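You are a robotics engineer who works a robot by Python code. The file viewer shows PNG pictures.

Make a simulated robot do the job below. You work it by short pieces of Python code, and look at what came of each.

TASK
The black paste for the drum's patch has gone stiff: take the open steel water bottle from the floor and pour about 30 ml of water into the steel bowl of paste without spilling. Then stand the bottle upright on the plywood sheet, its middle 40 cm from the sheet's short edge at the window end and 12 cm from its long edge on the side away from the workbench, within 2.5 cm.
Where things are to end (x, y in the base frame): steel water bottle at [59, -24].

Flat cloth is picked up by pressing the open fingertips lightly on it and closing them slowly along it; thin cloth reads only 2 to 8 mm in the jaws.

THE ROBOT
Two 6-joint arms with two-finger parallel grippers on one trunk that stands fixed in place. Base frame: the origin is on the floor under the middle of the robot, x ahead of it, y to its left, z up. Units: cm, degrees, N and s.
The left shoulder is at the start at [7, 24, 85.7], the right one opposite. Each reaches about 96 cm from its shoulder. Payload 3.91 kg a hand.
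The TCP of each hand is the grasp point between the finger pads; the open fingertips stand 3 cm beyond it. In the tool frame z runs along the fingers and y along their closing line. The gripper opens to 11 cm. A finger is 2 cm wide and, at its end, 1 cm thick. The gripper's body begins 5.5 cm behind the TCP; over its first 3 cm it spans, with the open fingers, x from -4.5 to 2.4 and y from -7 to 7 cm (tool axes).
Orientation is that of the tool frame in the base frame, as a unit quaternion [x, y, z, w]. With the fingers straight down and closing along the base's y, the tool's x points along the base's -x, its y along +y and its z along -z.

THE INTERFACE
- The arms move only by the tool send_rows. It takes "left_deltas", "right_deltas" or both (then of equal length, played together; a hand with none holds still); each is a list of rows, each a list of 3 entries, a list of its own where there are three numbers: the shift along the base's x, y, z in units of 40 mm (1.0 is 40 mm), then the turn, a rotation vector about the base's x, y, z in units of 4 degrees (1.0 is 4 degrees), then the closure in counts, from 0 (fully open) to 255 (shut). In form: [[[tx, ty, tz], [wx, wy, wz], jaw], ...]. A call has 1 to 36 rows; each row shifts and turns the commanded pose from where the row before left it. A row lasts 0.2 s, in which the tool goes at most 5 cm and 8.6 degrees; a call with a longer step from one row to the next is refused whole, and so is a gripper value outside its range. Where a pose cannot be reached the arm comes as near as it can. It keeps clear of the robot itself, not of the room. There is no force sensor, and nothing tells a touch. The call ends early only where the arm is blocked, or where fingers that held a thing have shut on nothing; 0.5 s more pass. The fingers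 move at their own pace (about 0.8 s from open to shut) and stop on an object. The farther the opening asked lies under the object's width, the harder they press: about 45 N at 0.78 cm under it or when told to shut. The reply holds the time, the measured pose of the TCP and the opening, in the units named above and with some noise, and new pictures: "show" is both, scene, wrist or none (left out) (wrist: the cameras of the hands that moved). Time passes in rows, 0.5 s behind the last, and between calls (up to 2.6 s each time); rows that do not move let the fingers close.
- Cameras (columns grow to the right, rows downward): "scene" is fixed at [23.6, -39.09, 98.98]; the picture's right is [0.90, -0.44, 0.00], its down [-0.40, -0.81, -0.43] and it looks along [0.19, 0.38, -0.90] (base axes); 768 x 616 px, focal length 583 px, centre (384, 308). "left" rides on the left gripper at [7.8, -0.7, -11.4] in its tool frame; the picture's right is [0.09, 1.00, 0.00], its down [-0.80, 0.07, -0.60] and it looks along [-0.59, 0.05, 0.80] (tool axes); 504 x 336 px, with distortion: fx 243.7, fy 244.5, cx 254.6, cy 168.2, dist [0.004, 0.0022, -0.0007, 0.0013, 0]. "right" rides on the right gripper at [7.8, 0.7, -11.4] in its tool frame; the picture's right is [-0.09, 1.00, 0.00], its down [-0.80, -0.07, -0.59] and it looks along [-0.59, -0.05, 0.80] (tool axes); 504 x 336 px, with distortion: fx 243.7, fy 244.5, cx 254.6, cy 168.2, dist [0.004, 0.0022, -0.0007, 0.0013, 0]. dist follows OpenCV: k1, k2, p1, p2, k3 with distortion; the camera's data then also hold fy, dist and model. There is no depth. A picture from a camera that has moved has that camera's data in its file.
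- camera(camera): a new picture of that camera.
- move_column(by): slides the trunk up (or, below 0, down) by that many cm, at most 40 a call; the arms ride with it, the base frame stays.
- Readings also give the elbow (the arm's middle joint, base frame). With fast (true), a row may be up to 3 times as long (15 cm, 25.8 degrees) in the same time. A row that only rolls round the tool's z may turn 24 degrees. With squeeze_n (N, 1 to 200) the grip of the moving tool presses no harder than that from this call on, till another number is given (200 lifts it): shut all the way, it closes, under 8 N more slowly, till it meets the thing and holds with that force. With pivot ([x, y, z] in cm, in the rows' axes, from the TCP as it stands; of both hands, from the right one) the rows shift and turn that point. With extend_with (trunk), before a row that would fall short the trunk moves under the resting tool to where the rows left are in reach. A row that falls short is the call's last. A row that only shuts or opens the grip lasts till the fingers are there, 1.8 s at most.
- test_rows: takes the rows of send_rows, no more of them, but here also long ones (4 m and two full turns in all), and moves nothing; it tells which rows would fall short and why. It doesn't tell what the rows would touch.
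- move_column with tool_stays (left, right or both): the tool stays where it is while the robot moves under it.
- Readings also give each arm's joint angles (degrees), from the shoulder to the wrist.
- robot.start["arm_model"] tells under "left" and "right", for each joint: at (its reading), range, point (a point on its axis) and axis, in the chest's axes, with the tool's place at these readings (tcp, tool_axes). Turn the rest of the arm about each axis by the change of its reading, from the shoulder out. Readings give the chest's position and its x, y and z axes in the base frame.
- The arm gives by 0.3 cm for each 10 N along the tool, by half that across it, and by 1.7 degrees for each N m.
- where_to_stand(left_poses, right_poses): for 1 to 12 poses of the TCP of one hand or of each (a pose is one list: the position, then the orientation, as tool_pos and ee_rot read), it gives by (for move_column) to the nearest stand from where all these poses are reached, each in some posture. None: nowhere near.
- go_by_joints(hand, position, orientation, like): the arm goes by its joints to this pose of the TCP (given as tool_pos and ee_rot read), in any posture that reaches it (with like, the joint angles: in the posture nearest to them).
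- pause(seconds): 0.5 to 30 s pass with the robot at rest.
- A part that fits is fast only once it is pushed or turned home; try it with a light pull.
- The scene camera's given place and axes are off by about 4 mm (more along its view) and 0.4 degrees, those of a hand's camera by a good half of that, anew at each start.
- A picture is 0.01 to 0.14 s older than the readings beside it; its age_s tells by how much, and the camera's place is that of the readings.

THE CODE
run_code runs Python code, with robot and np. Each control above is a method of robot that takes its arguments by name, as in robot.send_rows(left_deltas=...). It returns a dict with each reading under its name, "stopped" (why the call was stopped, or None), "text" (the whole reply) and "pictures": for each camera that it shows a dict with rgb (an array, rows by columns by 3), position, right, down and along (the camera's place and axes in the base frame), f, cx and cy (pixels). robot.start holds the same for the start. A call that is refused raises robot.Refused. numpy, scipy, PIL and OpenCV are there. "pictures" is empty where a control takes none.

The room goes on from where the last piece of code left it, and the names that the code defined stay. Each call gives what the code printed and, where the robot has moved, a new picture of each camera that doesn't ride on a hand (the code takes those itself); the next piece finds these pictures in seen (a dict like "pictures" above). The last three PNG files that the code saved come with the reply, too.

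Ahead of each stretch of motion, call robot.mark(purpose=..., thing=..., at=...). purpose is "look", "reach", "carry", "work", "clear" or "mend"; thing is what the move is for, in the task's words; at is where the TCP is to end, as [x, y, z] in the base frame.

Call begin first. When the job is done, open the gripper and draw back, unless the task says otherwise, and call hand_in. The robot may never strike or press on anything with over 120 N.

Request:
begin()

```text
The code runs in /workdir/runs/start0.
time: 0.0
left_tool_pos: [47.33, 23.99, 38.9]
left_ee_rot: [0.001, 1.0, 0.001, -0.001]
left_gripper_width: 11.0
left_joint angles: [6.5, 0.0, 0.0, 107.5, 0.0, -114.0, 0.0]
left_elbow: [14.04, 23.95, 44.99]
right_tool_pos: [28.56, -41.01, 38.91]
right_ee_rot: [0.0, 1.0, 0.001, -0.001]
right_gripper_width: 10.99
right_joint angles: [-29.8, 52.0, 0.0, 125.8, 43.3, -84.8, 27.5]
right_elbow: [-3.84, -56.25, 62.97]
trunk travel left (down, up): [-35.2, 58.8]
chest position: [0.09, -0.06, 85.69]
chest axes: [[1.0, 0.0, -0.0015], [0.0, 1.0, 0.0011], [0.0015, -0.0011, 1.0]]
at 0 s; pictures: scene
```

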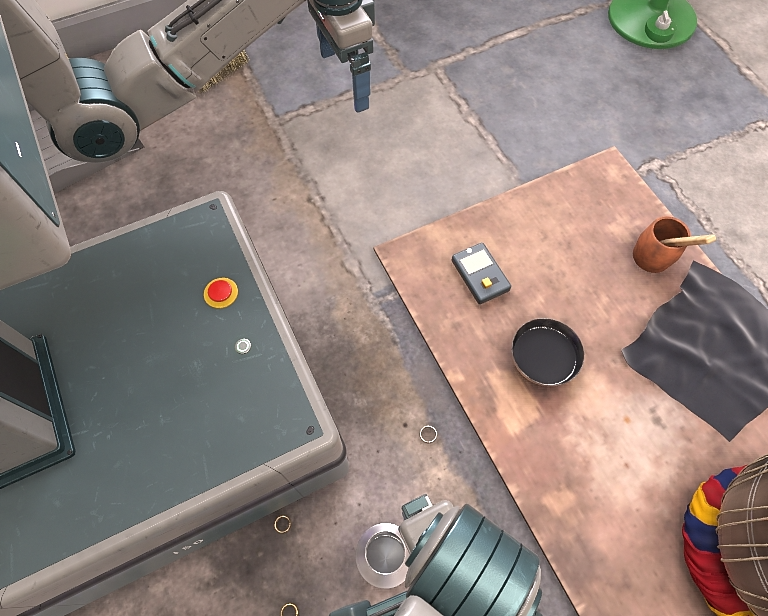

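```python
from PIL import Image
import json
print({k:(v if k not in('pictures',) else list(v)) for k,v in robot.start.items()})
P={}
for c in ['scene','left','right']:
    r=robot.camera(camera=c)
    p=r['pictures'][c];P[c]=p
    print(c,{k:v for k,v in p.items() if k!='rgb'})
    Image.fromarray(p['rgb']).resize((p['rgb'].shape[1]*2,p['rgb'].shape[0]*2),Image.LANCZOS).save(f'{c}0.png')
```

```text
{'stopped': None, 'text': 'time: 0.0\nleft_tool_pos: [47.33, 23.99, 38.9]\nleft_ee_rot: [0.001, 1.0, 0.001, -0.001]\nleft_gripper_width: 11.0\nleft_joint angles: [6.5, 0.0, 0.0, 107.5, 0.0, -114.0, 0.0]\nleft_elbow: [14.04, 23.95, 44.99]\nright_tool_pos: [28.56, -41.01, 38.91]\nright_ee_rot: [0.0, 1.0, 0.001, -0.001]\nright_gripper_width: 10.99\nright_joint angles: [-29.8, 52.0, 0.0, 125.8, 43.3, -84.8, 27.5]\nright_elbow: [-3.84, -56.25, 62.97]\ntrunk travel left (down, up): [-35.2, 58.8]\nchest position: [0.09, -0.06, 85.69]\nchest axes: [[1.0, 0.0, -0.0015], [0.0, 1.0, 0.0011], [0.0015, -0.0011, 1.0]]', 'time': 0.0, 'left_tool_pos': [47.33, 23.99, 38.9], 'left_ee_rot': [0.001, 1.0, 0.001, -0.001], 'left_gripper_width': 11.0, 'left_joint angles': [6.5, 0.0, 0.0, 107.5, 0.0, -114.0, 0.0], 'left_elbow': [14.04, 23.95, 44.99], 'right_tool_pos': [28.56, -41.01, 38.91], 'right_ee_rot': [0.0, 1.0, 0.001, -0.001], 'right_gripper_width': 10.99, 'right_joint angles': [-29.8, 52.0, 0.0, 125.8, 43.3, -84.8, 27.5], 'right_elbow': [-3.84, -56.25, 62.97], 'trunk travel left (down, up)': [-35.2, 58.8], 'chest position': [0.09, -0.06, 85.69], 'chest axes': [[1.0, 0.0, -0.0015], [0.0, 1.0, 0.0011], [0.0015, -0.0011, 1.0]], 'pictures': ['scene', 'right', 'left'], 'arm_model': {'left': {'at': [6.51, 0.01, 0.0, 107.49, 0.01, -113.98, 0.01], 'range': [[-66.0, 170.0], [-23.0, 147.0], [0.0, 0.0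], [2.0, 144.0], [-164.0, 164.0], [-115.0, 115.0], [-172.0, 172.0]], 'point': [[6.88, 16.67, 0.06], [6.88, 24.09, 0.05], [8.29, 24.08, -12.17], [13.57, 24.06, -40.45], [24.9, 24.06, -37.57], [47.25, 24.07, -27.58], [47.26, 24.06, -33.08]], 'axis': [[0.0, -1.0, 0.0011], [0.9934, 0.0001, 0.1148], [0.0, 0.0, 0.0], [0.0, -1.0, 0.0009], [-0.9129, -0.0004, -0.4081], [-0.0001, -1.0, 0.0011], [-0.0019, 0.0011, 1.0]], 'slides': [False, False, False, False, False, False, False], 'tcp': [47.29, 24.05, -46.58], 'tool_axes': [[-1.0, 0.0, -0.0019], [0.0, 1.0, -0.0011], [0.0019, -0.0011, -1.0]]}, 'right': {'at': [-29.82, 51.99, 0.0, 125.76, 43.33, -84.76, 27.51], 'range': [[-66.0, 170.0], [-23.0, 147.0], [0.0, 0.0], [2.0, 144.0], [-164.0, 164.0], [-115.0, 115.0], [-172.0, 172.0]], 'point': [[6.88, -16.49, 0.1], [6.88, -23.91, 0.1], [3.12, -33.6, -6.46], [-3.91, -56.23, -22.78], [6.78, -52.21, -25.27], [28.4, -40.94, -27.48], [28.41, -40.95, -32.98]], 'axis': [[0.0, -1.0, 0.0011], [-0.8683, 0.0005, 0.496], [0.0, 0.0, 0.0], [0.3908, -0.6151, 0.6848], [0.8831, 0.4603, -0.0905], [0.4623, -0.8867, 0.0019], [0.0017, -0.0013, -1.0]], 'slides': [False, False, False, False, False, False, False], 'tcp': [28.43, -40.97, -46.48], 'tool_axes': [[-1.0, -0.0004, -0.0017], [-0.0004, 1.0, -0.0013], [0.0017, -0.0013, -1.0]]}}}
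scene {'position': array([ 23.6 , -39.09,  98.98]), 'right': array([ 0.8976, -0.4408,  0.    ]), 'down': array([-0.3988, -0.8121, -0.4259]), 'along': array([ 0.1877,  0.3823, -0.9048]), 'f': 582.8, 'cx': 384.0, 'cy': 308.0, 'age_s': 0.034}
left {'position': array([39.7 , 23.24, 50.26]), 'right': array([-8.830e-02,  9.961e-01,  3.000e-04]), 'down': array([0.8017, 0.0709, 0.5936]), 'along': array([ 0.5912,  0.0526, -0.8048]), 'f': 243.7, 'cx': 254.6, 'cy': 168.2, 'fy': 244.5, 'dist': array([ 0.004 ,  0.0022, -0.0007,  0.0013,  0.    ]), 'model': 'radial', 'age_s': 0.041}
right {'position': array([ 20.66, -40.35,  50.23]), 'right': array([ 8.740e-02,  9.962e-01, -3.000e-04]), 'down': array([ 0.8011, -0.07  ,  0.5944]), 'along': array([ 0.5921, -0.0521, -0.8042]), 'f': 243.7, 'cx': 254.6, 'cy': 168.2, 'fy': 244.5, 'dist': array([ 0.004 ,  0.0022, -0.0007,  0.0013,  0.    ]), 'model': 'radial', 'age_s': 0.038}
at 0 s; pictures: scene0.png, left0.png, right0.png
```

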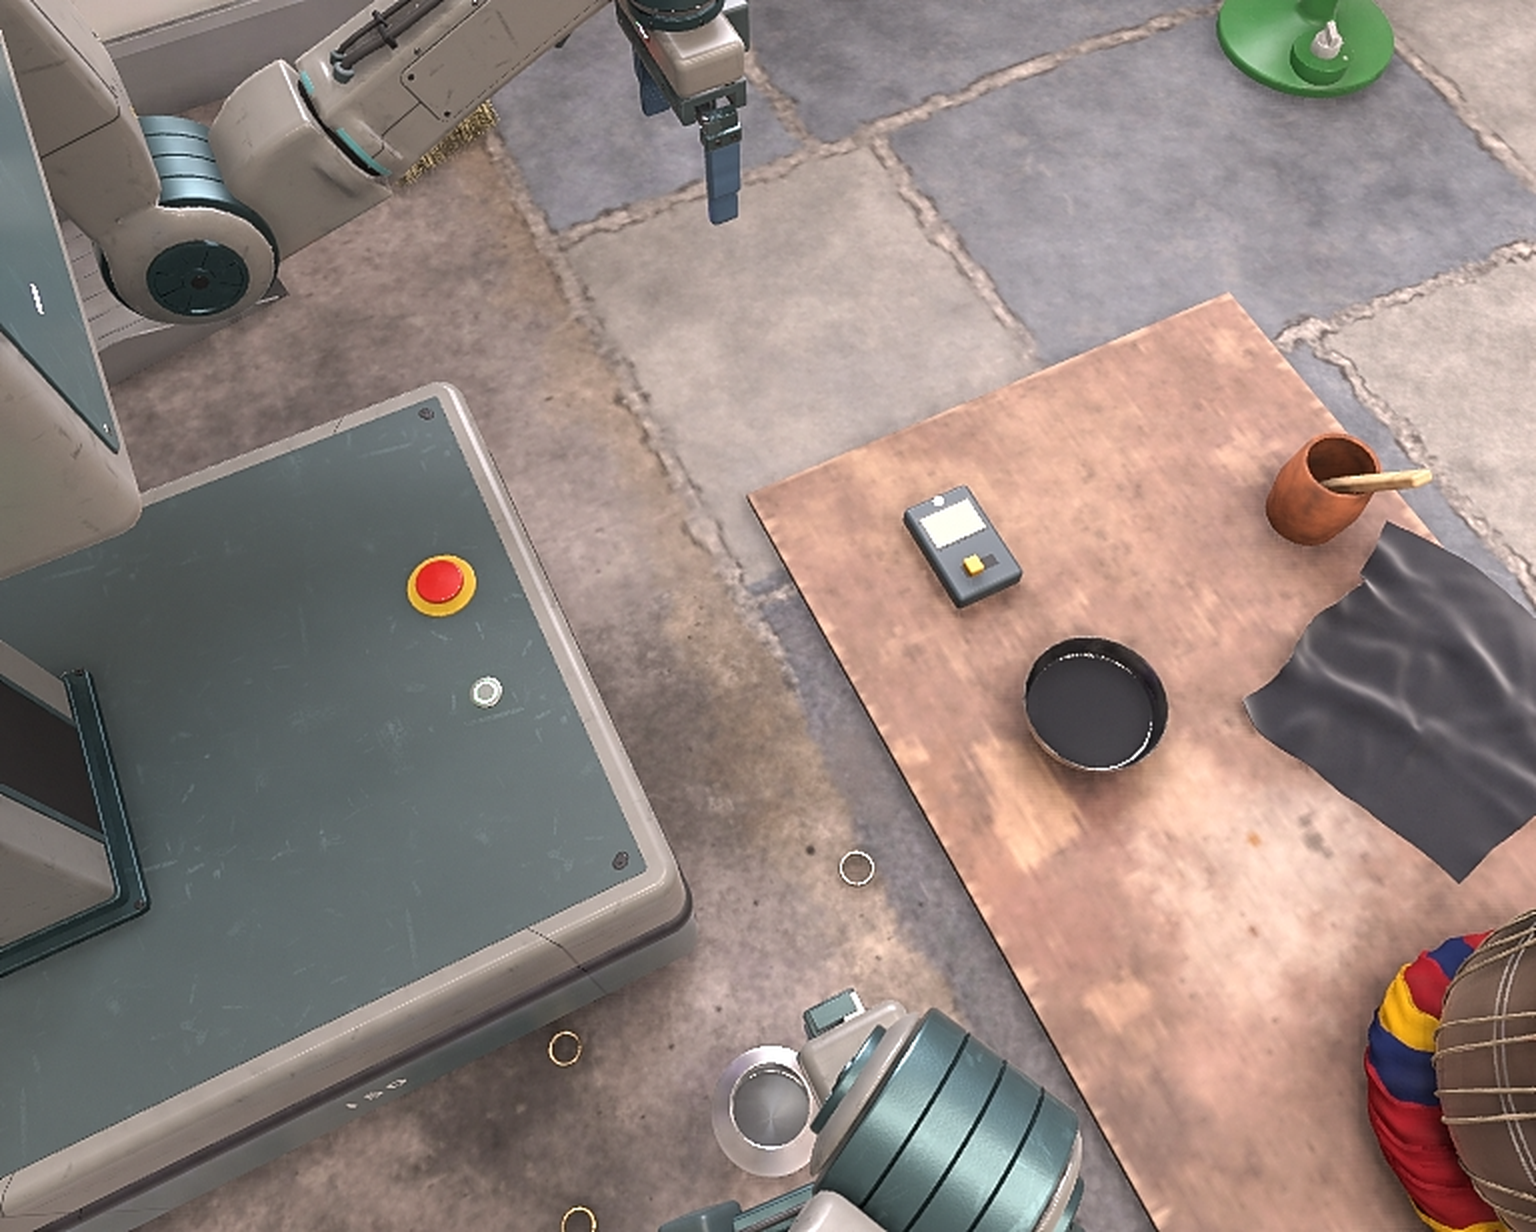

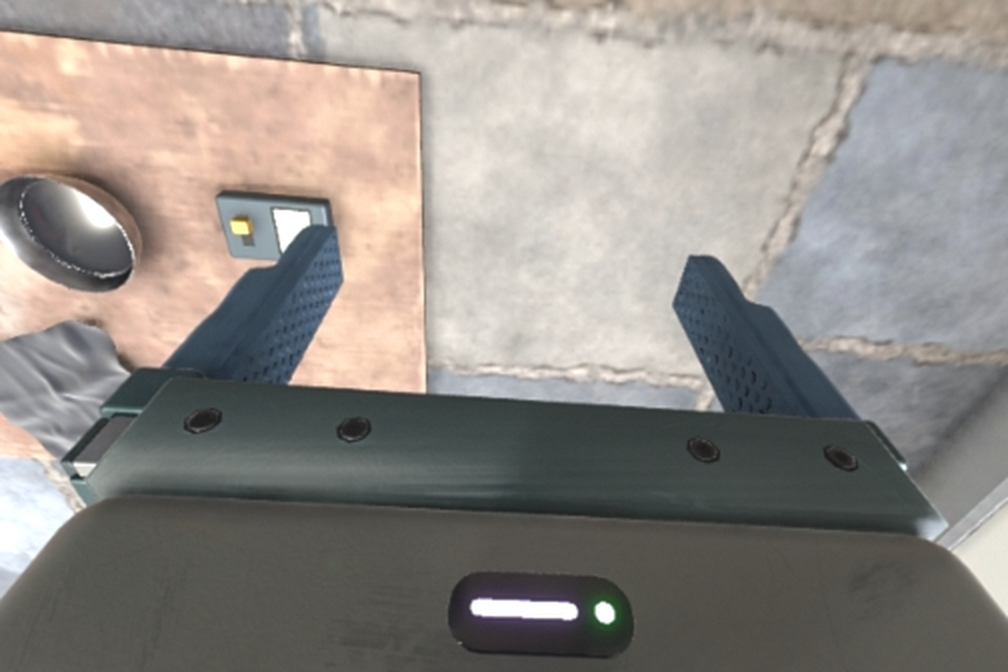

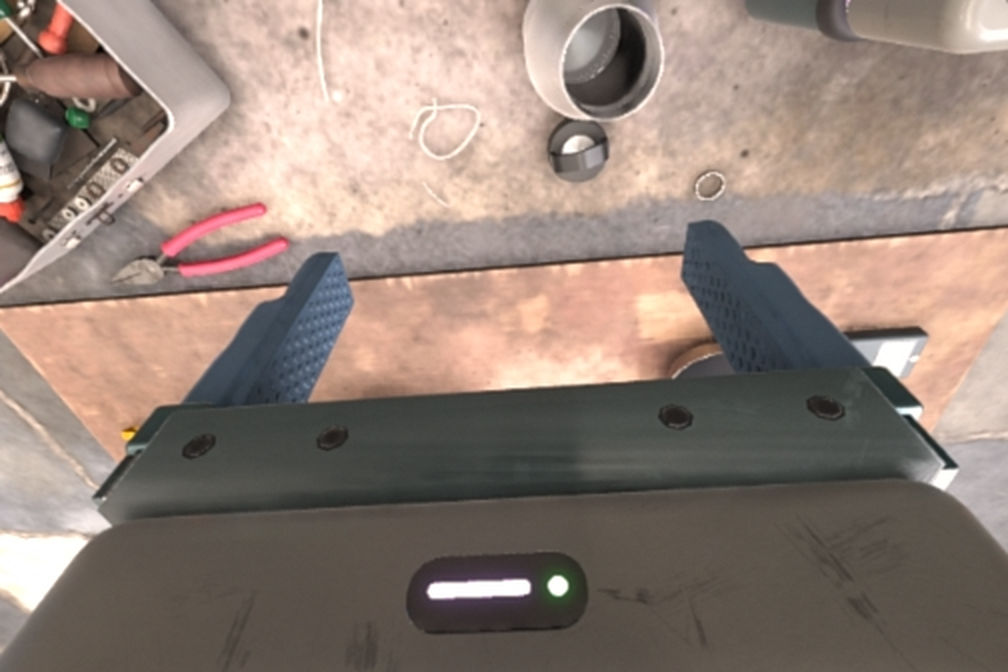

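```python
import cv2
from scipy.spatial.transform import Rotation as Rot
def ray(p,u,v):
    x=(u-p['cx'])/p['f']; y=(v-p['cy'])/p.get('fy',p['f'])
    if 'dist' in p:
        K=np.array([[p['f'],0,p['cx']],[0,p['fy'],p['cy']],[0,0,1]])
        x,y=cv2.undistortPoints(np.array([[[u,v]]],float),K,np.array(p['dist'],float))[0,0]
    d=x*np.array(p['right'])+y*np.array(p['down'])+np.array(p['along'])
    return d/np.linalg.norm(d)
def hit(p,u,v,z):
    d=ray(p,u,v);o=np.array(p['position'])
    return o+d*(z-o[2])/d[2]
def proj(p,X):
    X=np.atleast_2d(X)-np.array(p['position'])
    x=X@p['right'];y=X@p['down'];z=X@p['along']
    x=x/z;y=y/z
    if 'dist' in p:
        k1,k2,p1,p2,k3=p['dist'];r2=x*x+y*y
        s=1+k1*r2+k2*r2**2
        x,y=x*s+2*p1*x*y+p2*(r2+2*x*x),y*s+p1*(r2+2*y*y)+2*p2*x*y
    return np.stack([p['cx']+p['f']*x,p['cy']+p.get('fy',p['f'])*y],1)
def tri(obs):
    A=np.zeros((3,3));b=np.zeros(3)
    for p,u,v in obs:
        d=ray(p,u,v);M=np.eye(3)-np.outer(d,d);A+=M;b+=M@np.array(p['position'])
    X=np.linalg.solve(A,b)
    return X,[np.linalg.norm(np.cross(X-np.array(p['position']),ray(p,u,v))) for p,u,v in obs]
def crop(p,x0,y0,x1,y1,s,name,curves=()):
    im=cv2.resize(p['rgb'][y0:y1,x0:x1],None,fx=s,fy=s,interpolation=cv2.INTER_CUBIC)
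    for c in curves:
        q=(proj(p,c)-[x0,y0]+0.5)*s
        for a in q: cv2.circle(im,(int(a[0]),int(a[1])),1,(255,0,0),-1)
    Image.fromarray(im).save(name)
crop(P['scene'],340,505,440,605,10,'a.png')
crop(P['right'],250,0,350,100,10,'b.png')
crop(P['scene'],500,305,600,405,10,'c.png')
for z in (0,10,20,25): print(hit(P['scene'],385.5,552.5,z))
print(tri([(P['scene'],385,552),(P['right'],306,30)]))
print(tri([(P['scene'],428,434),(P['right'],355,92.5)]))
print(tri([(P['scene'],374,248),(P['left'],210,36)]))
```

```text
[ 25.67402017 -35.39307617   0.        ]
[ 25.46448085 -35.76657828  10.        ]
[ 25.25494153 -36.14008038  20.        ]
[ 25.15017187 -36.32683143  25.        ]
(array([ 24.84811733, -35.87171953,  22.57545642]), [np.float64(0.4327308203208307), np.float64(0.43273082032083104)])
(array([ 39.97658878, -21.72416904,   0.8534897 ]), [np.float64(0.40724920246476376), np.float64(0.4072492024647726)])
(array([47.91204056, 15.61271966, -0.47004637]), [np.float64(0.326723843245603), np.float64(0.32672384324558695)])
at 0 s; pictures: a.png, b.png, c.png
```

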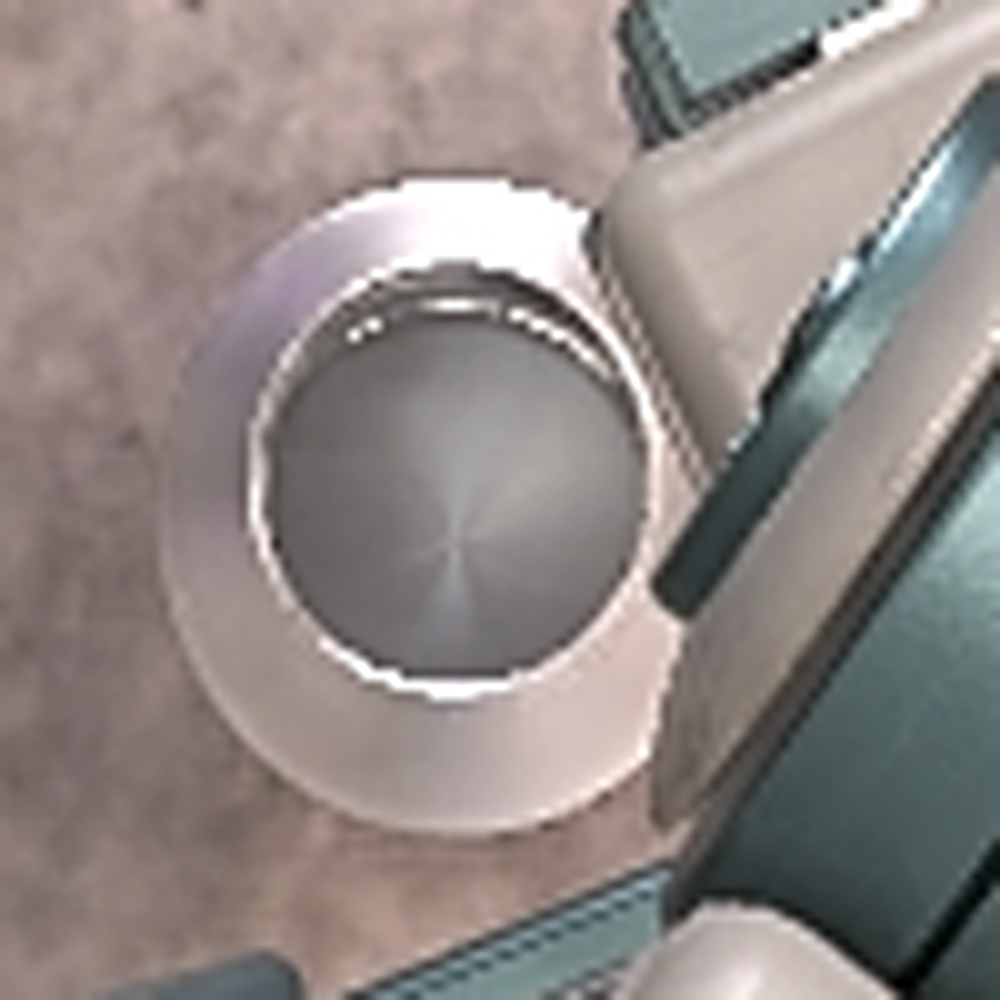

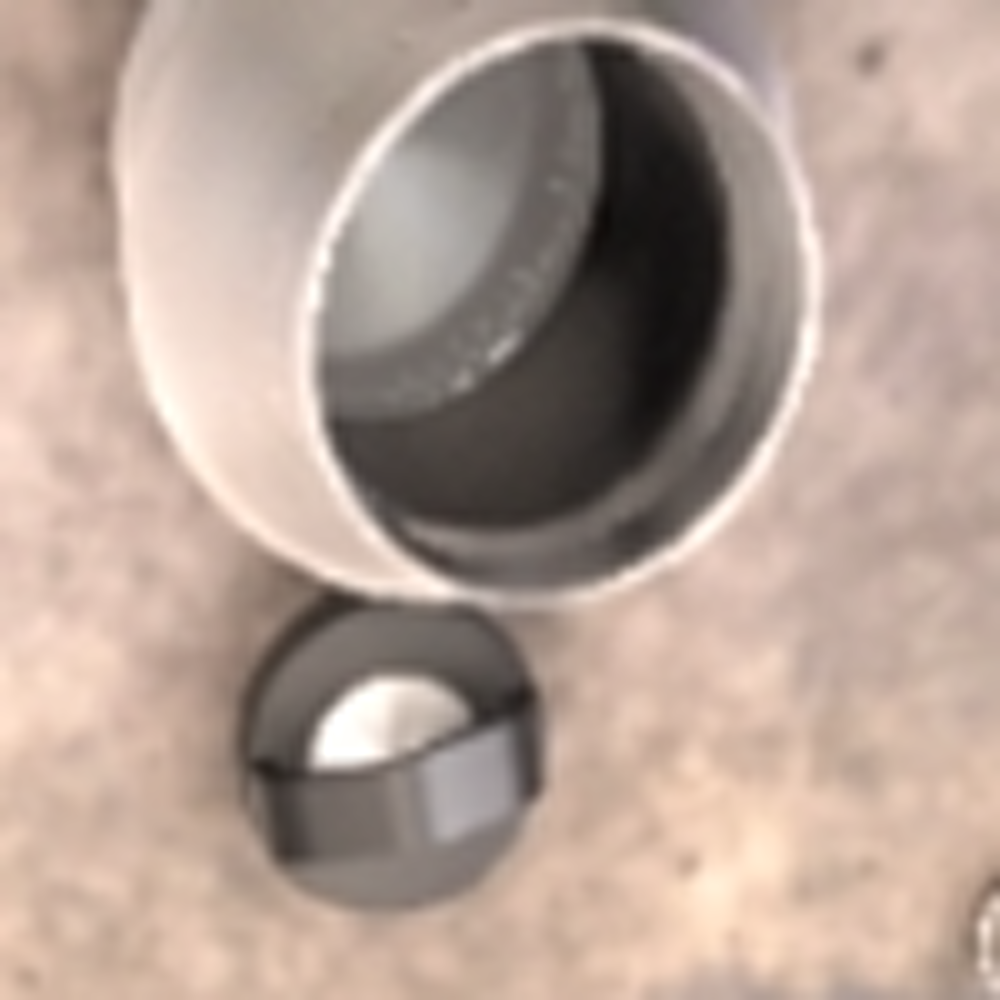

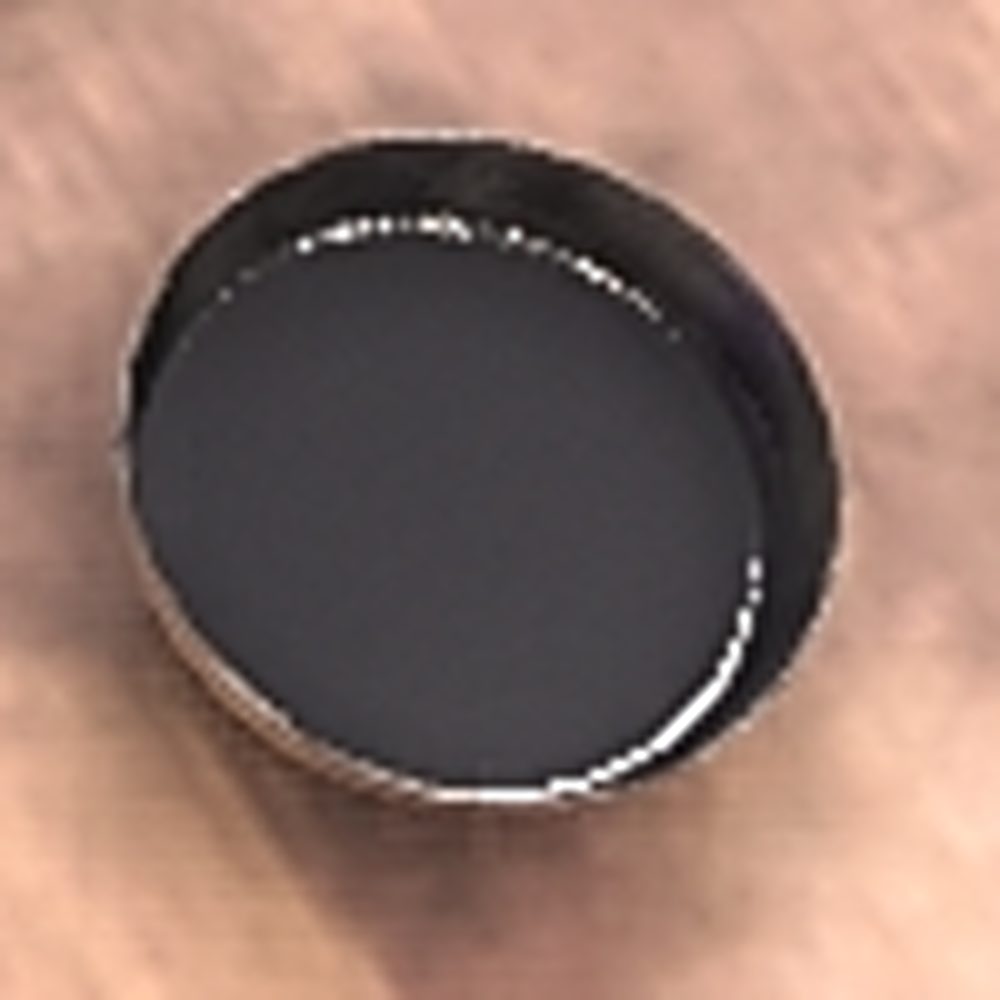

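```python
from scipy.optimize import least_squares
def cp(pts,x0,y0,s): return np.array(pts,float)/s-0.5+[x0,y0]
def circ(c,r,n=120):
    t=np.linspace(0,2*np.pi,n,endpoint=False)
    return np.array(c)+r*np.stack([np.cos(t),np.sin(t),0*t],1)
def fitc(p,pts,z):
    X=np.array([hit(p,u,v,z) for u,v in pts])[:,:2]
    f=least_squares(lambda q:np.linalg.norm(X-q[:2],axis=1)-q[2],[*X.mean(0),3])
    return f.x.round(2),np.abs(f.fun).max().round(3)
ms=cp([(255,490),(455,268),(657,470),(455,690),(320,635),(590,635),(320,320),(600,335)],340,505,10)
mr=cp([(305,360),(815,290),(590,25),(520,603),(400,120),(740,85),(750,470),(370,520),(650,565),(325,260)],250,0,10)
bs=cp([(160,500),(455,178),(460,835),(250,715),(240,280),(640,762),(580,207),(185,620),(330,210)],340,505,10)
br=cp([(115,170),(130,300),(175,440),(250,535),(350,588),(420,598)],250,0,10)
wl=cp([(603,130),(590,240),(540,335),(460,400),(380,420),(330,415),(590,60)],250,0,10)
wl2=cp([(540,100),(520,200),(480,275),(420,335),(340,362)],250,0,10)
nk=cp([(728,250),(700,370),(620,480),(520,525),(420,520),(700,120)],250,0,10)
for z in (18,20,21,22,23,24):
    print(z,'mouth',fitc(P['scene'],ms,z),fitc(P['right'],mr,z))
for z in (14,16,17,18,19,20,21):
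    print(z,'shoulder',fitc(P['scene'],bs,z),fitc(P['right'],br,z),'neck',fitc(P['right'],nk,z))
for z in (0,2,4,6,8,10,12):
    print(z,'water',fitc(P['right'],wl,z),fitc(P['right'],wl2,z))
bw=cp([(125,420),(430,133),(845,500),(520,800),(230,200),(730,265),(760,700),(250,700),(160,590),(600,165)],500,305,10)
for z in (3,4,5,6,7): print(z,fitc(P['scene'],bw,z))
crop(P['left'],0,70,100,170,10,'a.png')
crop(P['right'],310,140,410,210,10,'b.png')
```

```text
18 mouth (array([ 25.26, -35.99,   2.54]), np.float64(0.055)) (array([ 25.42, -34.85,   2.9 ]), np.float64(0.052))
20 mouth (array([ 25.22, -36.07,   2.48]), np.float64(0.054)) (array([ 25.12, -35.19,   2.72]), np.float64(0.049))
21 mouth (array([ 25.2 , -36.11,   2.44]), np.float64(0.053)) (array([ 24.98, -35.36,   2.63]), np.float64(0.047))
22 mouth (array([ 25.18, -36.14,   2.41]), np.float64(0.053)) (array([ 24.83, -35.53,   2.54]), np.float64(0.045))
23 mouth (array([ 25.16, -36.18,   2.38]), np.float64(0.052)) (array([ 24.68, -35.7 ,   2.45]), np.float64(0.044))
24 mouth (array([ 25.14, -36.22,   2.35]), np.float64(0.051)) (array([ 24.53, -35.87,   2.36]), np.float64(0.042))
14 shoulder (array([ 25.33, -36.1 ,   4.02]), np.float64(0.127)) (array([ 24.55, -35.19,   4.67]), np.float64(0.077)) neck (array([ 25.45, -34.91,   2.88]), np.float64(0.032))
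16 shoulder (array([ 25.29, -36.17,   3.93]), np.float64(0.124)) (array([ 24.33, -35.47,   4.41]), np.float64(0.073)) neck (array([ 25.19, -35.21,   2.72]), np.float64(0.03))
17 shoulder (array([ 25.27, -36.2 ,   3.88]), np.float64(0.122)) (array([ 24.22, -35.61,   4.28]), np.float64(0.071)) neck (array([ 25.06, -35.36,   2.64]), np.float64(0.029))
18 shoulder (array([ 25.25, -36.24,   3.83]), np.float64(0.121)) (array([ 24.12, -35.76,   4.15]), np.float64(0.069)) neck (array([ 24.92, -35.51,   2.56]), np.float64(0.028))
19 shoulder (array([ 25.23, -36.27,   3.78]), np.float64(0.119)) (array([ 24.01, -35.9 ,   4.03]), np.float64(0.067)) neck (array([ 24.79, -35.66,   2.48]), np.float64(0.027))
20 shoulder (array([ 25.21, -36.31,   3.74]), np.float64(0.118)) (array([ 23.9 , -36.04,   3.9 ]), np.float64(0.065)) neck (array([ 24.66, -35.81,   2.4 ]), np.float64(0.026))
21 shoulder (array([ 25.19, -36.34,   3.69]), np.float64(0.116)) (array([ 23.79, -36.18,   3.77]), np.float64(0.062)) neck (array([ 24.53, -35.96,   2.32]), np.float64(0.026))
0 water (array([ 25.55, -34.8 ,   3.7 ]), np.float64(0.01)) (array([ 24.63, -35.88,   3.62]), np.float64(0.038))
2 water (array([ 25.36, -35.02,   3.55]), np.float64(0.01)) (array([ 24.47, -36.05,   3.47]), np.float64(0.036))
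4 water (array([ 25.16, -35.24,   3.41]), np.float64(0.01)) (array([ 24.31, -36.23,   3.33]), np.float64(0.035))
6 water (array([ 24.97, -35.46,   3.26]), np.float64(0.009)) (array([ 24.15, -36.41,   3.18]), np.float64(0.033))
8 water (array([ 24.77, -35.69,   3.11]), np.float64(0.009)) (array([ 24.  , -36.59,   3.04]), np.float64(0.032))
10 water (array([ 24.58, -35.91,   2.96]), np.float64(0.008)) (array([ 23.84, -36.77,   2.9 ]), np.float64(0.03))
12 water (array([ 24.38, -36.13,   2.82]), np.float64(0.008)) (array([ 23.68, -36.95,   2.75]), np.float64(0.029))
3 (array([ 65.68, -18.6 ,   6.28]), np.float64(0.11))
4 (array([ 65.24, -18.82,   6.21]), np.float64(0.109))
5 (array([ 64.81, -19.03,   6.15]), np.float64(0.108))
6 (array([ 64.37, -19.24,   6.08]), np.float64(0.107))
7 (array([ 63.93, -19.46,   6.02]), np.float64(0.106))
at 0 s; pictures: a.png, b.png
```

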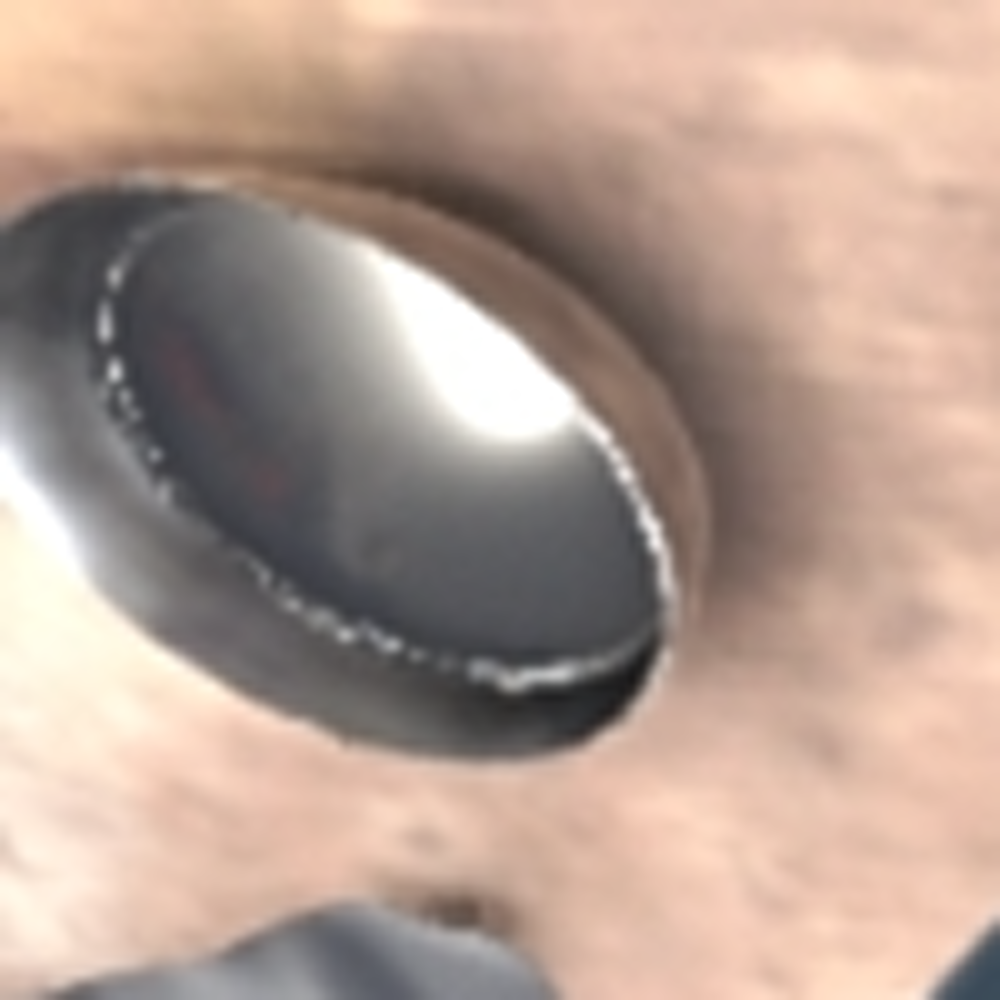

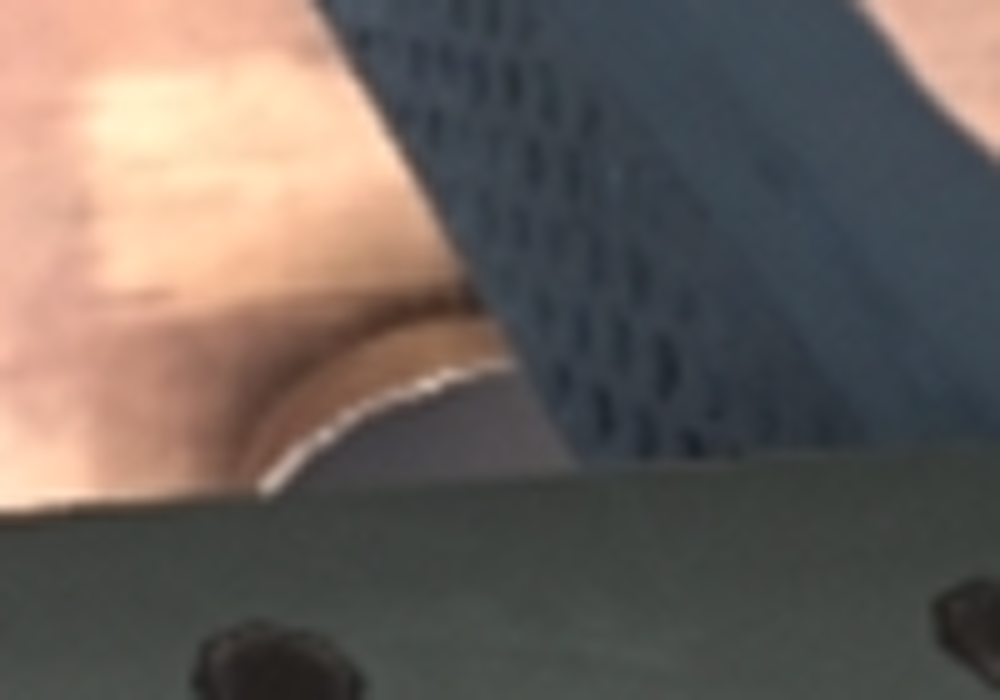

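```python
bl=cp([(140,178),(300,212),(450,290),(600,435),(672,600),(620,720),(480,762),(330,737),(180,660),(80,570),(10,225),(60,193)],0,70,10)
brr=cp([(265,490),(330,432),(430,382),(505,365)],310,140,10)
for z in (3,4,5,6,7,8): print(z,fitc(P['scene'],bw,z),fitc(P['left'],bl,z),fitc(P['right'],brr,z))
ps=cp([(225,293),(340,232),(440,220),(600,270),(680,335),(760,500),(745,630),(690,725),(600,778),(140,420)],500,305,10)
pl=cp([(115,275),(103,330),(125,410),(165,490),(290,600),(380,640),(520,682),(630,650),(200,205)],0,70,10)
for z in (1,2,3,4,5): print('paste',z,fitc(P['scene'],ps,z),fitc(P['left'],pl,z))
S=P['scene']
for z in (0,1,2):
  print(z)
  for n,(u,v) in dict(c1=(374,248),c2=(614,146.5),e=(578,614),cloth=(622,351),cloth2=(730,441),ring=(428,434)).items(): print(n,hit(S,u,v,z).round(1),end='; ')
  print('L',hit(P['left'],210,36,z).round(1),hit(P['left'],0,16,z).round(1),hit(P['left'],213,195,z).round(1),'R',hit(P['right'],0,154,z).round(1),hit(P['right'],503,113,z).round(1),hit(P['right'],355,92.5,z).round(1))
print('cushion',hit(S,684,540,4),hit(S,705,480,4),'drum',hit(S,718,530,20),hit(S,765,457,20))
print('cap',hit(P['right'],289,75,2))
print('base',tri([(S,346,455),(P['right'],490,26)]))
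for z in (10,15,20,25,30): print(z,hit(S,335,440,z).round(1),hit(S,225,192,z).round(1),hit(S,0,595,z).round(1))
print('toolbox',hit(P['right'],115,48,8),hit(P['right'],115,48,0))
crop(S,440,280,640,480,5,'a.png',[circ([59,-24,1],3.7),circ([59,-24,1],.1),circ([59,-24,6],3.7)])
```

```text
3 (array([ 65.68, -18.6 ,   6.28]), np.float64(0.11)) (array([ 65.86, -21.21,   6.51]), np.float64(0.097)) (array([ 66.9 , -17.13,   6.86]), np.float64(0.012))
4 (array([ 65.24, -18.82,   6.21]), np.float64(0.109)) (array([ 65.31, -20.27,   6.37]), np.float64(0.095)) (array([ 65.92, -17.62,   6.71]), np.float64(0.012))
5 (array([ 64.81, -19.03,   6.15]), np.float64(0.108)) (array([ 64.75, -19.33,   6.23]), np.float64(0.093)) (array([ 64.94, -18.11,   6.57]), np.float64(0.012))
6 (array([ 64.37, -19.24,   6.08]), np.float64(0.107)) (array([ 64.2 , -18.39,   6.09]), np.float64(0.091)) (array([ 63.96, -18.61,   6.42]), np.float64(0.012))
7 (array([ 63.93, -19.46,   6.02]), np.float64(0.106)) (array([ 63.65, -17.45,   5.96]), np.float64(0.089)) (array([ 62.98, -19.1 ,   6.28]), np.float64(0.011))
8 (array([ 63.49, -19.67,   5.95]), np.float64(0.104)) (array([ 63.09, -16.51,   5.82]), np.float64(0.087)) (array([ 62.  , -19.59,   6.13]), np.float64(0.011))
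paste 1 (array([ 65.64, -18.68,   5.54]), np.float64(0.103)) (array([ 65.84, -21.09,   5.47]), np.float64(0.167))
paste 2 (array([ 65.21, -18.89,   5.48]), np.float64(0.102)) (array([ 65.31, -20.19,   5.36]), np.float64(0.164))
paste 3 (array([ 64.79, -19.1 ,   5.43]), np.float64(0.101)) (array([ 64.77, -19.29,   5.25]), np.float64(0.161))
paste 4 (array([ 64.36, -19.31,   5.37]), np.float64(0.1)) (array([ 64.24, -18.39,   5.14]), np.float64(0.157))
paste 5 (array([ 63.93, -19.52,   5.31]), np.float64(0.099)) (array([ 63.71, -17.49,   5.03]), np.float64(0.154))
0
c1 [48.1 15.3  0. ]; c2 [105.7  15.4   0. ]; e [ 47.9 -55.8   0. ]; cloth [ 79.1 -24.    0. ]; cloth2 [ 85.8 -45.5  -0. ]; ring [ 40.4 -21.9   0. ]; L [47.5 15.7  0. ] [ 47.8 -20.7  -0. ] [86.9 15.8  0. ] R [  48.  -105.4    0. ] [47.6 11.5  0. ] [ 40.  -21.1   0. ]
1
c1 [47.9 14.8  1. ]; c2 [104.9  14.9   1. ]; e [ 47.7 -55.7   1. ]; cloth [ 78.5 -24.2   1. ]; cloth2 [ 85.2 -45.4   1. ]; ring [ 40.2 -22.    1. ]; L [47.4 15.9  1. ] [ 47.6 -19.9   1. ] [85.9 15.9  1. ] R [  47.4 -104.2    1. ] [47.  10.5  1. ] [ 39.6 -21.5   1. ]
2
c1 [47.6 14.2  2. ]; c2 [104.   14.3   2. ]; e [ 47.4 -55.5   2. ]; cloth [ 78.  -24.3   2. ]; cloth2 [ 84.5 -45.4   2. ]; ring [ 40.1 -22.2   2. ]; L [47.2 16.   2. ] [ 47.5 -19.    2. ] [85.  16.1  2. ] R [  46.9 -102.9    2. ] [46.5  9.5  2. ] [ 39.3 -21.9   2. ]
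cushion [ 67.00741765 -53.9322231    4.        ] [ 75.6196199  -48.32172994   4.        ] drum [ 64.3248327  -52.38851957  20.        ] [ 75.99998481 -47.93258992  20.        ]
cap [ 34.68431184 -34.98054361   2.        ]
base (array([ 24.84953814, -25.15703524,  31.44191982]), [np.float64(0.6802504011008382), np.float64(0.6802504011008385)])
10 [ 25.5 -18.2  10. ] [26. 33. 10.] [-24.3 -17.3  10. ]
15 [ 25.4 -19.3  15. ] [25.9 28.9 15. ] [-21.6 -18.5  15. ]
20 [ 25.3 -20.5  20. ] [25.7 24.9 20. ] [-18.9 -19.8  20. ]
25 [ 25.2 -21.7  25. ] [25.6 20.8 25. ] [-16.2 -21.   25. ]
30 [ 25.1 -22.9  30. ] [25.5 16.8 30. ] [-13.5 -22.2  30. ]
toolbox [ 26.42057148 -63.0169357    8.        ] [ 27.51184715 -67.31093251   0.        ]
at 0 s; pictures: a.png
```

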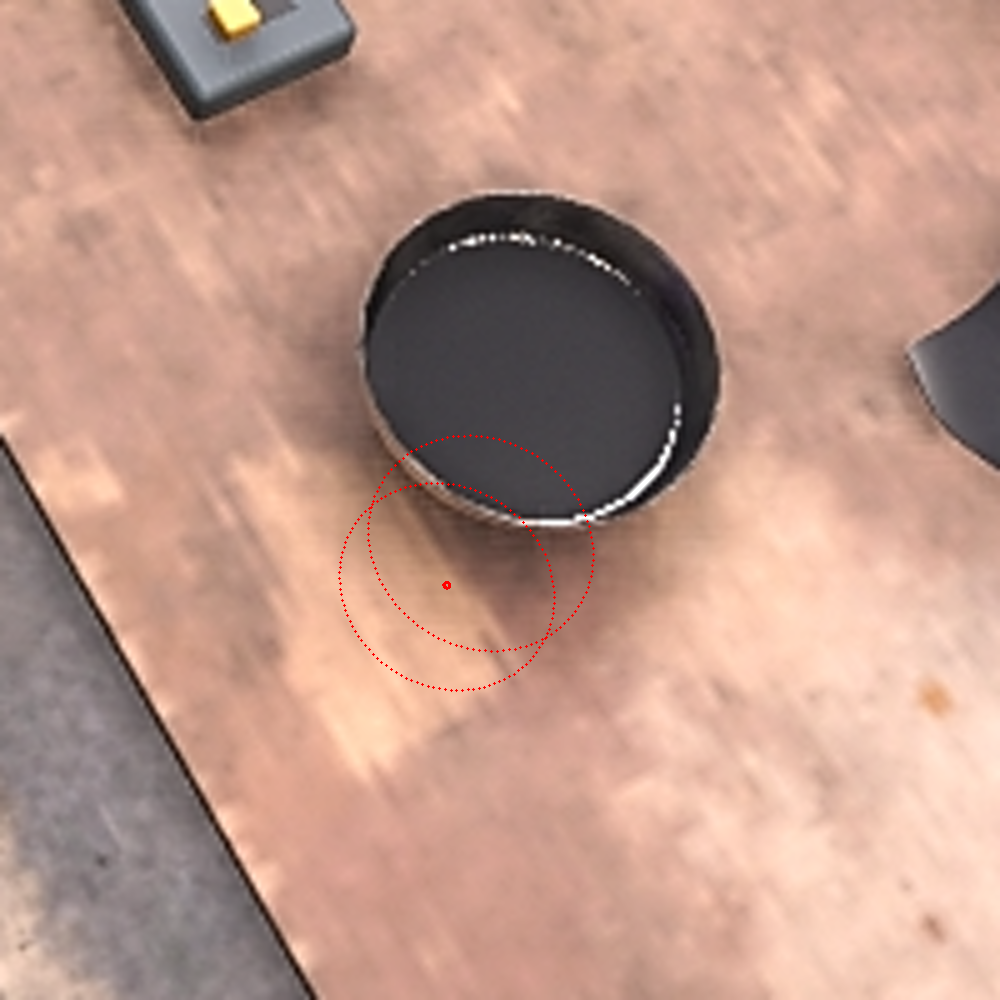

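```python
AM=robot.start['arm_model']
def fk(h,q,dz=0):
    m=AM[h];R=np.eye(3);t=np.zeros(3);pts=[]
    for i in range(7):
        p=np.array(m['point'][i]);ax=np.array(m['axis'][i]);pts.append(R@p+t)
        if np.linalg.norm(ax)<.5: continue
        Ri=Rot.from_rotvec(ax/np.linalg.norm(ax)*np.radians(q[i]-m['at'][i])).as_matrix()
        t=R@(p-Ri@p)+t;R=R@Ri
    ch=np.array([0.09,-0.06,85.6+dz])
    return R@np.array(m['tcp'])+t+ch,R@np.array(m['tool_axes']).T,np.array(pts)+ch
def ik(h,pos,R,dz,q0):
    idx=[0,1,3,4,5,6];rg=np.array(AM[h]['range'])[idx]
    def full(x): q=np.zeros(7);q[idx]=x;return q
    def f(x):
        p,M,_=fk(h,full(x),dz)
        return np.r_[p-pos,20*(Rot.from_matrix(M)*R.inv()).as_rotvec()]
    s=least_squares(f,np.clip(np.array(q0)[idx],rg[:,0]+.01,rg[:,1]-.01),bounds=(rg[:,0],rg[:,1]))
    q=full(s.x);return q,np.linalg.norm(s.fun),fk(h,q,dz)[2]
Z=np.array([0,0,1.])
def hv(a): return np.array([np.cos(np.radians(a)),np.sin(np.radians(a)),0])
def ori(yaw,phi):
    a=hv(yaw);z=a*np.cos(np.radians(phi))-Z*np.sin(np.radians(phi));y=np.cross(Z,a)
    return Rot.from_matrix(np.stack([np.cross(y,z),y,z],1))
def tiltR(dyaw,th): return Rot.from_rotvec(np.cross(Z,hv(dyaw))*np.radians(th))
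np.set_printoptions(precision=2,suppress=True,linewidth=160)
for dz in (-8,-11):
  q=AM['right']['at'];print(dz)
  for n,p,R in [('prepush',[57,-26.6,9],ori(45,55)),('pushend',[61.7,-22,6],ori(45,55)),('mid',[45,-31,26],ori(35,55)),('over',[25,-38,34],ori(25,50)),('pre',[15,-39.5,16],ori(20,18)),('grasp',[24.2,-36.3,12],ori(20,18)),('lift',[30,-37,19],ori(20,18)),('c',[45,-36,19],ori(20,18)),('t0',[58,-33,18],ori(20,18)),('t45',[62,-31,15],tiltR(80,45)*ori(20,18)),('t90',[64,-29.5,11.5],tiltR(80,90)*ori(20,18)),('t100',[64,-29.5,13.5],tiltR(80,100)*ori(20,18)),('place',[58.2,-24.8,13],ori(20,18)),('back',[49,-28,17],ori(20,18))]:
    q,e,pts=ik('right',np.array(p,float),R,dz,q);print(n,q,round(e,2),'elbow',pts[3],'wrist',pts[5])
```

```text
-8
prepush [ 10.17   9.75   0.    60.03  44.28 -51.89 -67.12] 0.0 elbow [ 16.13 -30.95  38.31] wrist [ 49.3  -34.3   24.57]
pushend [ 20.47   4.7    0.    41.42  43.34 -44.32 -72.79] 0.0 elbow [ 23.19 -27.36  40.15] wrist [ 54.   -29.7   21.57]
mid [-13.56  25.02   0.   108.76  41.53 -62.75 -30.84] 0.0 elbow [  0.26 -41.34  41.13] wrist [ 36.07 -37.24  41.57]
over [-66.    73.45   0.   131.25 -19.66 -24.7   68.84] 1.37 elbow [ -2.89 -63.27  71.15] wrist [ 14.47 -41.98  47.8 ]
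pre [-50.63  27.05   0.    82.61  -5.45  43.62  20.46] 0.0 elbow [-19.96 -42.64  52.98] wrist [ -1.98 -45.68  21.87]
grasp [-37.68  21.32   0.    77.5  -18.42  37.91  28.93] 0.0 elbow [-14.75 -38.9   46.24] wrist [  7.22 -42.48  17.87]
lift [-39.21  27.26   0.    91.86 -19.04  25.6   36.68] 0.0 elbow [-14.48 -42.77  48.19] wrist [ 13.02 -43.18  24.87]
c [-19.81  23.07   0.    84.65 -52.65  21.8   68.43] 0.0 elbow [ -3.88 -40.07  41.54] wrist [ 28.02 -42.18  24.87]
t0 [ -1.21  15.92   0.    69.84 -71.55  24.47  79.99] 0.0 elbow [  8.19 -35.25  38.26] wrist [ 41.02 -39.18  23.87]
t45 [   4.47    7.37    0.     69.05 -164.     17.33  124.21] 0.63 elbow [ 12.19 -29.27  37.34] wrist [ 46.15 -31.17  25.37]
t90 [ 13.08  -2.65   0.    50.48 -81.18 -28.78  -6.54] 0.0 elbow [ 18.25 -22.11  38.28] wrist [ 49.61 -21.    20.53]
t100 [ 12.84  -3.97   0.    52.19 -86.55 -34.26 -11.8 ] 0.0 elbow [ 18.07 -21.17  38.29] wrist [ 49.86 -19.54  21.37]
place [  1.61   6.63   0.    60.95 -64.68  23.61  62.98] 0.0 elbow [ 10.17 -28.74  37.06] wrist [ 41.22 -30.98  18.87]
back [-13.72  12.1    0.    81.22 -69.7   21.06  74.82] 0.0 elbow [ -0.54 -32.6   38.28] wrist [ 32.02 -34.18  22.87]
-11
prepush [  8.47  10.42   0.    67.14  42.31 -55.87 -62.54] 0.0 elbow [ 14.95 -31.42  35.14] wrist [ 49.3  -34.3   24.57]
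pushend [ 17.46   5.     0.    51.24  39.54 -49.46 -66.64] 0.0 elbow [ 21.19 -27.58  36.37] wrist [ 54.   -29.7   21.57]
mid [-13.34  27.36   0.   112.93  42.07 -65.5  -27.  ] 0.0 elbow [  0.56 -42.84  38.82] wrist [ 36.07 -37.24  41.57]
over [-66.    76.21   0.   135.8  -18.46 -32.05  69.71] 3.11 elbow [ -1.15 -63.79  68.93] wrist [ 14.99 -40.1   47.06]
pre [-54.77  29.78   0.    89.02  -0.81  40.76  18.06] 0.0 elbow [-20.92 -44.35  52.52] wrist [ -1.98 -45.68  21.87]
grasp [-41.29  23.42   0.    84.51 -16.28  34.1   29.12] 0.0 elbow [-16.31 -40.29  45.1 ] wrist [  7.22 -42.48  17.87]
lift [-42.22  30.21   0.    97.83 -14.73  21.93  35.05] 0.0 elbow [-15.32 -44.62  47.11] wrist [ 13.02 -43.18  24.87]
c [-21.83  25.26   0.    90.68 -58.67  18.82  77.21] 0.0 elbow [ -4.91 -41.49  39.54] wrist [ 28.02 -42.18  24.87]
t0 [ -2.92  17.17   0.    76.44 -81.09  23.19  91.87] 0.0 elbow [  7.03 -36.11  35.49] wrist [ 41.02 -39.18  23.87]
t45 [   3.16    8.29    0.     75.31 -164.     22.17  125.51] 0.94 elbow [ 11.27 -29.92  34.32] wrist [ 46.14 -31.52  25.32]
t90 [   8.91    5.37    0.     56.43 -164.      0.1    82.12] 8.85 elbow [ 15.33 -27.84  34.71] wrist [ 47.21 -29.88  18.  ]
t100 [ 10.54  -4.24   0.    60.47 -78.29 -35.07 -22.23] 0.0 elbow [ 16.47 -20.97  34.89] wrist [ 49.86 -19.54  21.37]
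place [ -0.67   7.15   0.    68.74 -76.58  21.74  76.49] 0.0 elbow [  8.55 -29.11  34.01] wrist [ 41.22 -30.98  18.87]
back [-15.43  13.19   0.    87.55 -80.56  19.6   87.59] 0.0 elbow [ -1.67 -33.36  35.69] wrist [ 32.02 -34.18  22.87]
at 0 s; pictures: none, as the robot has not moved
```

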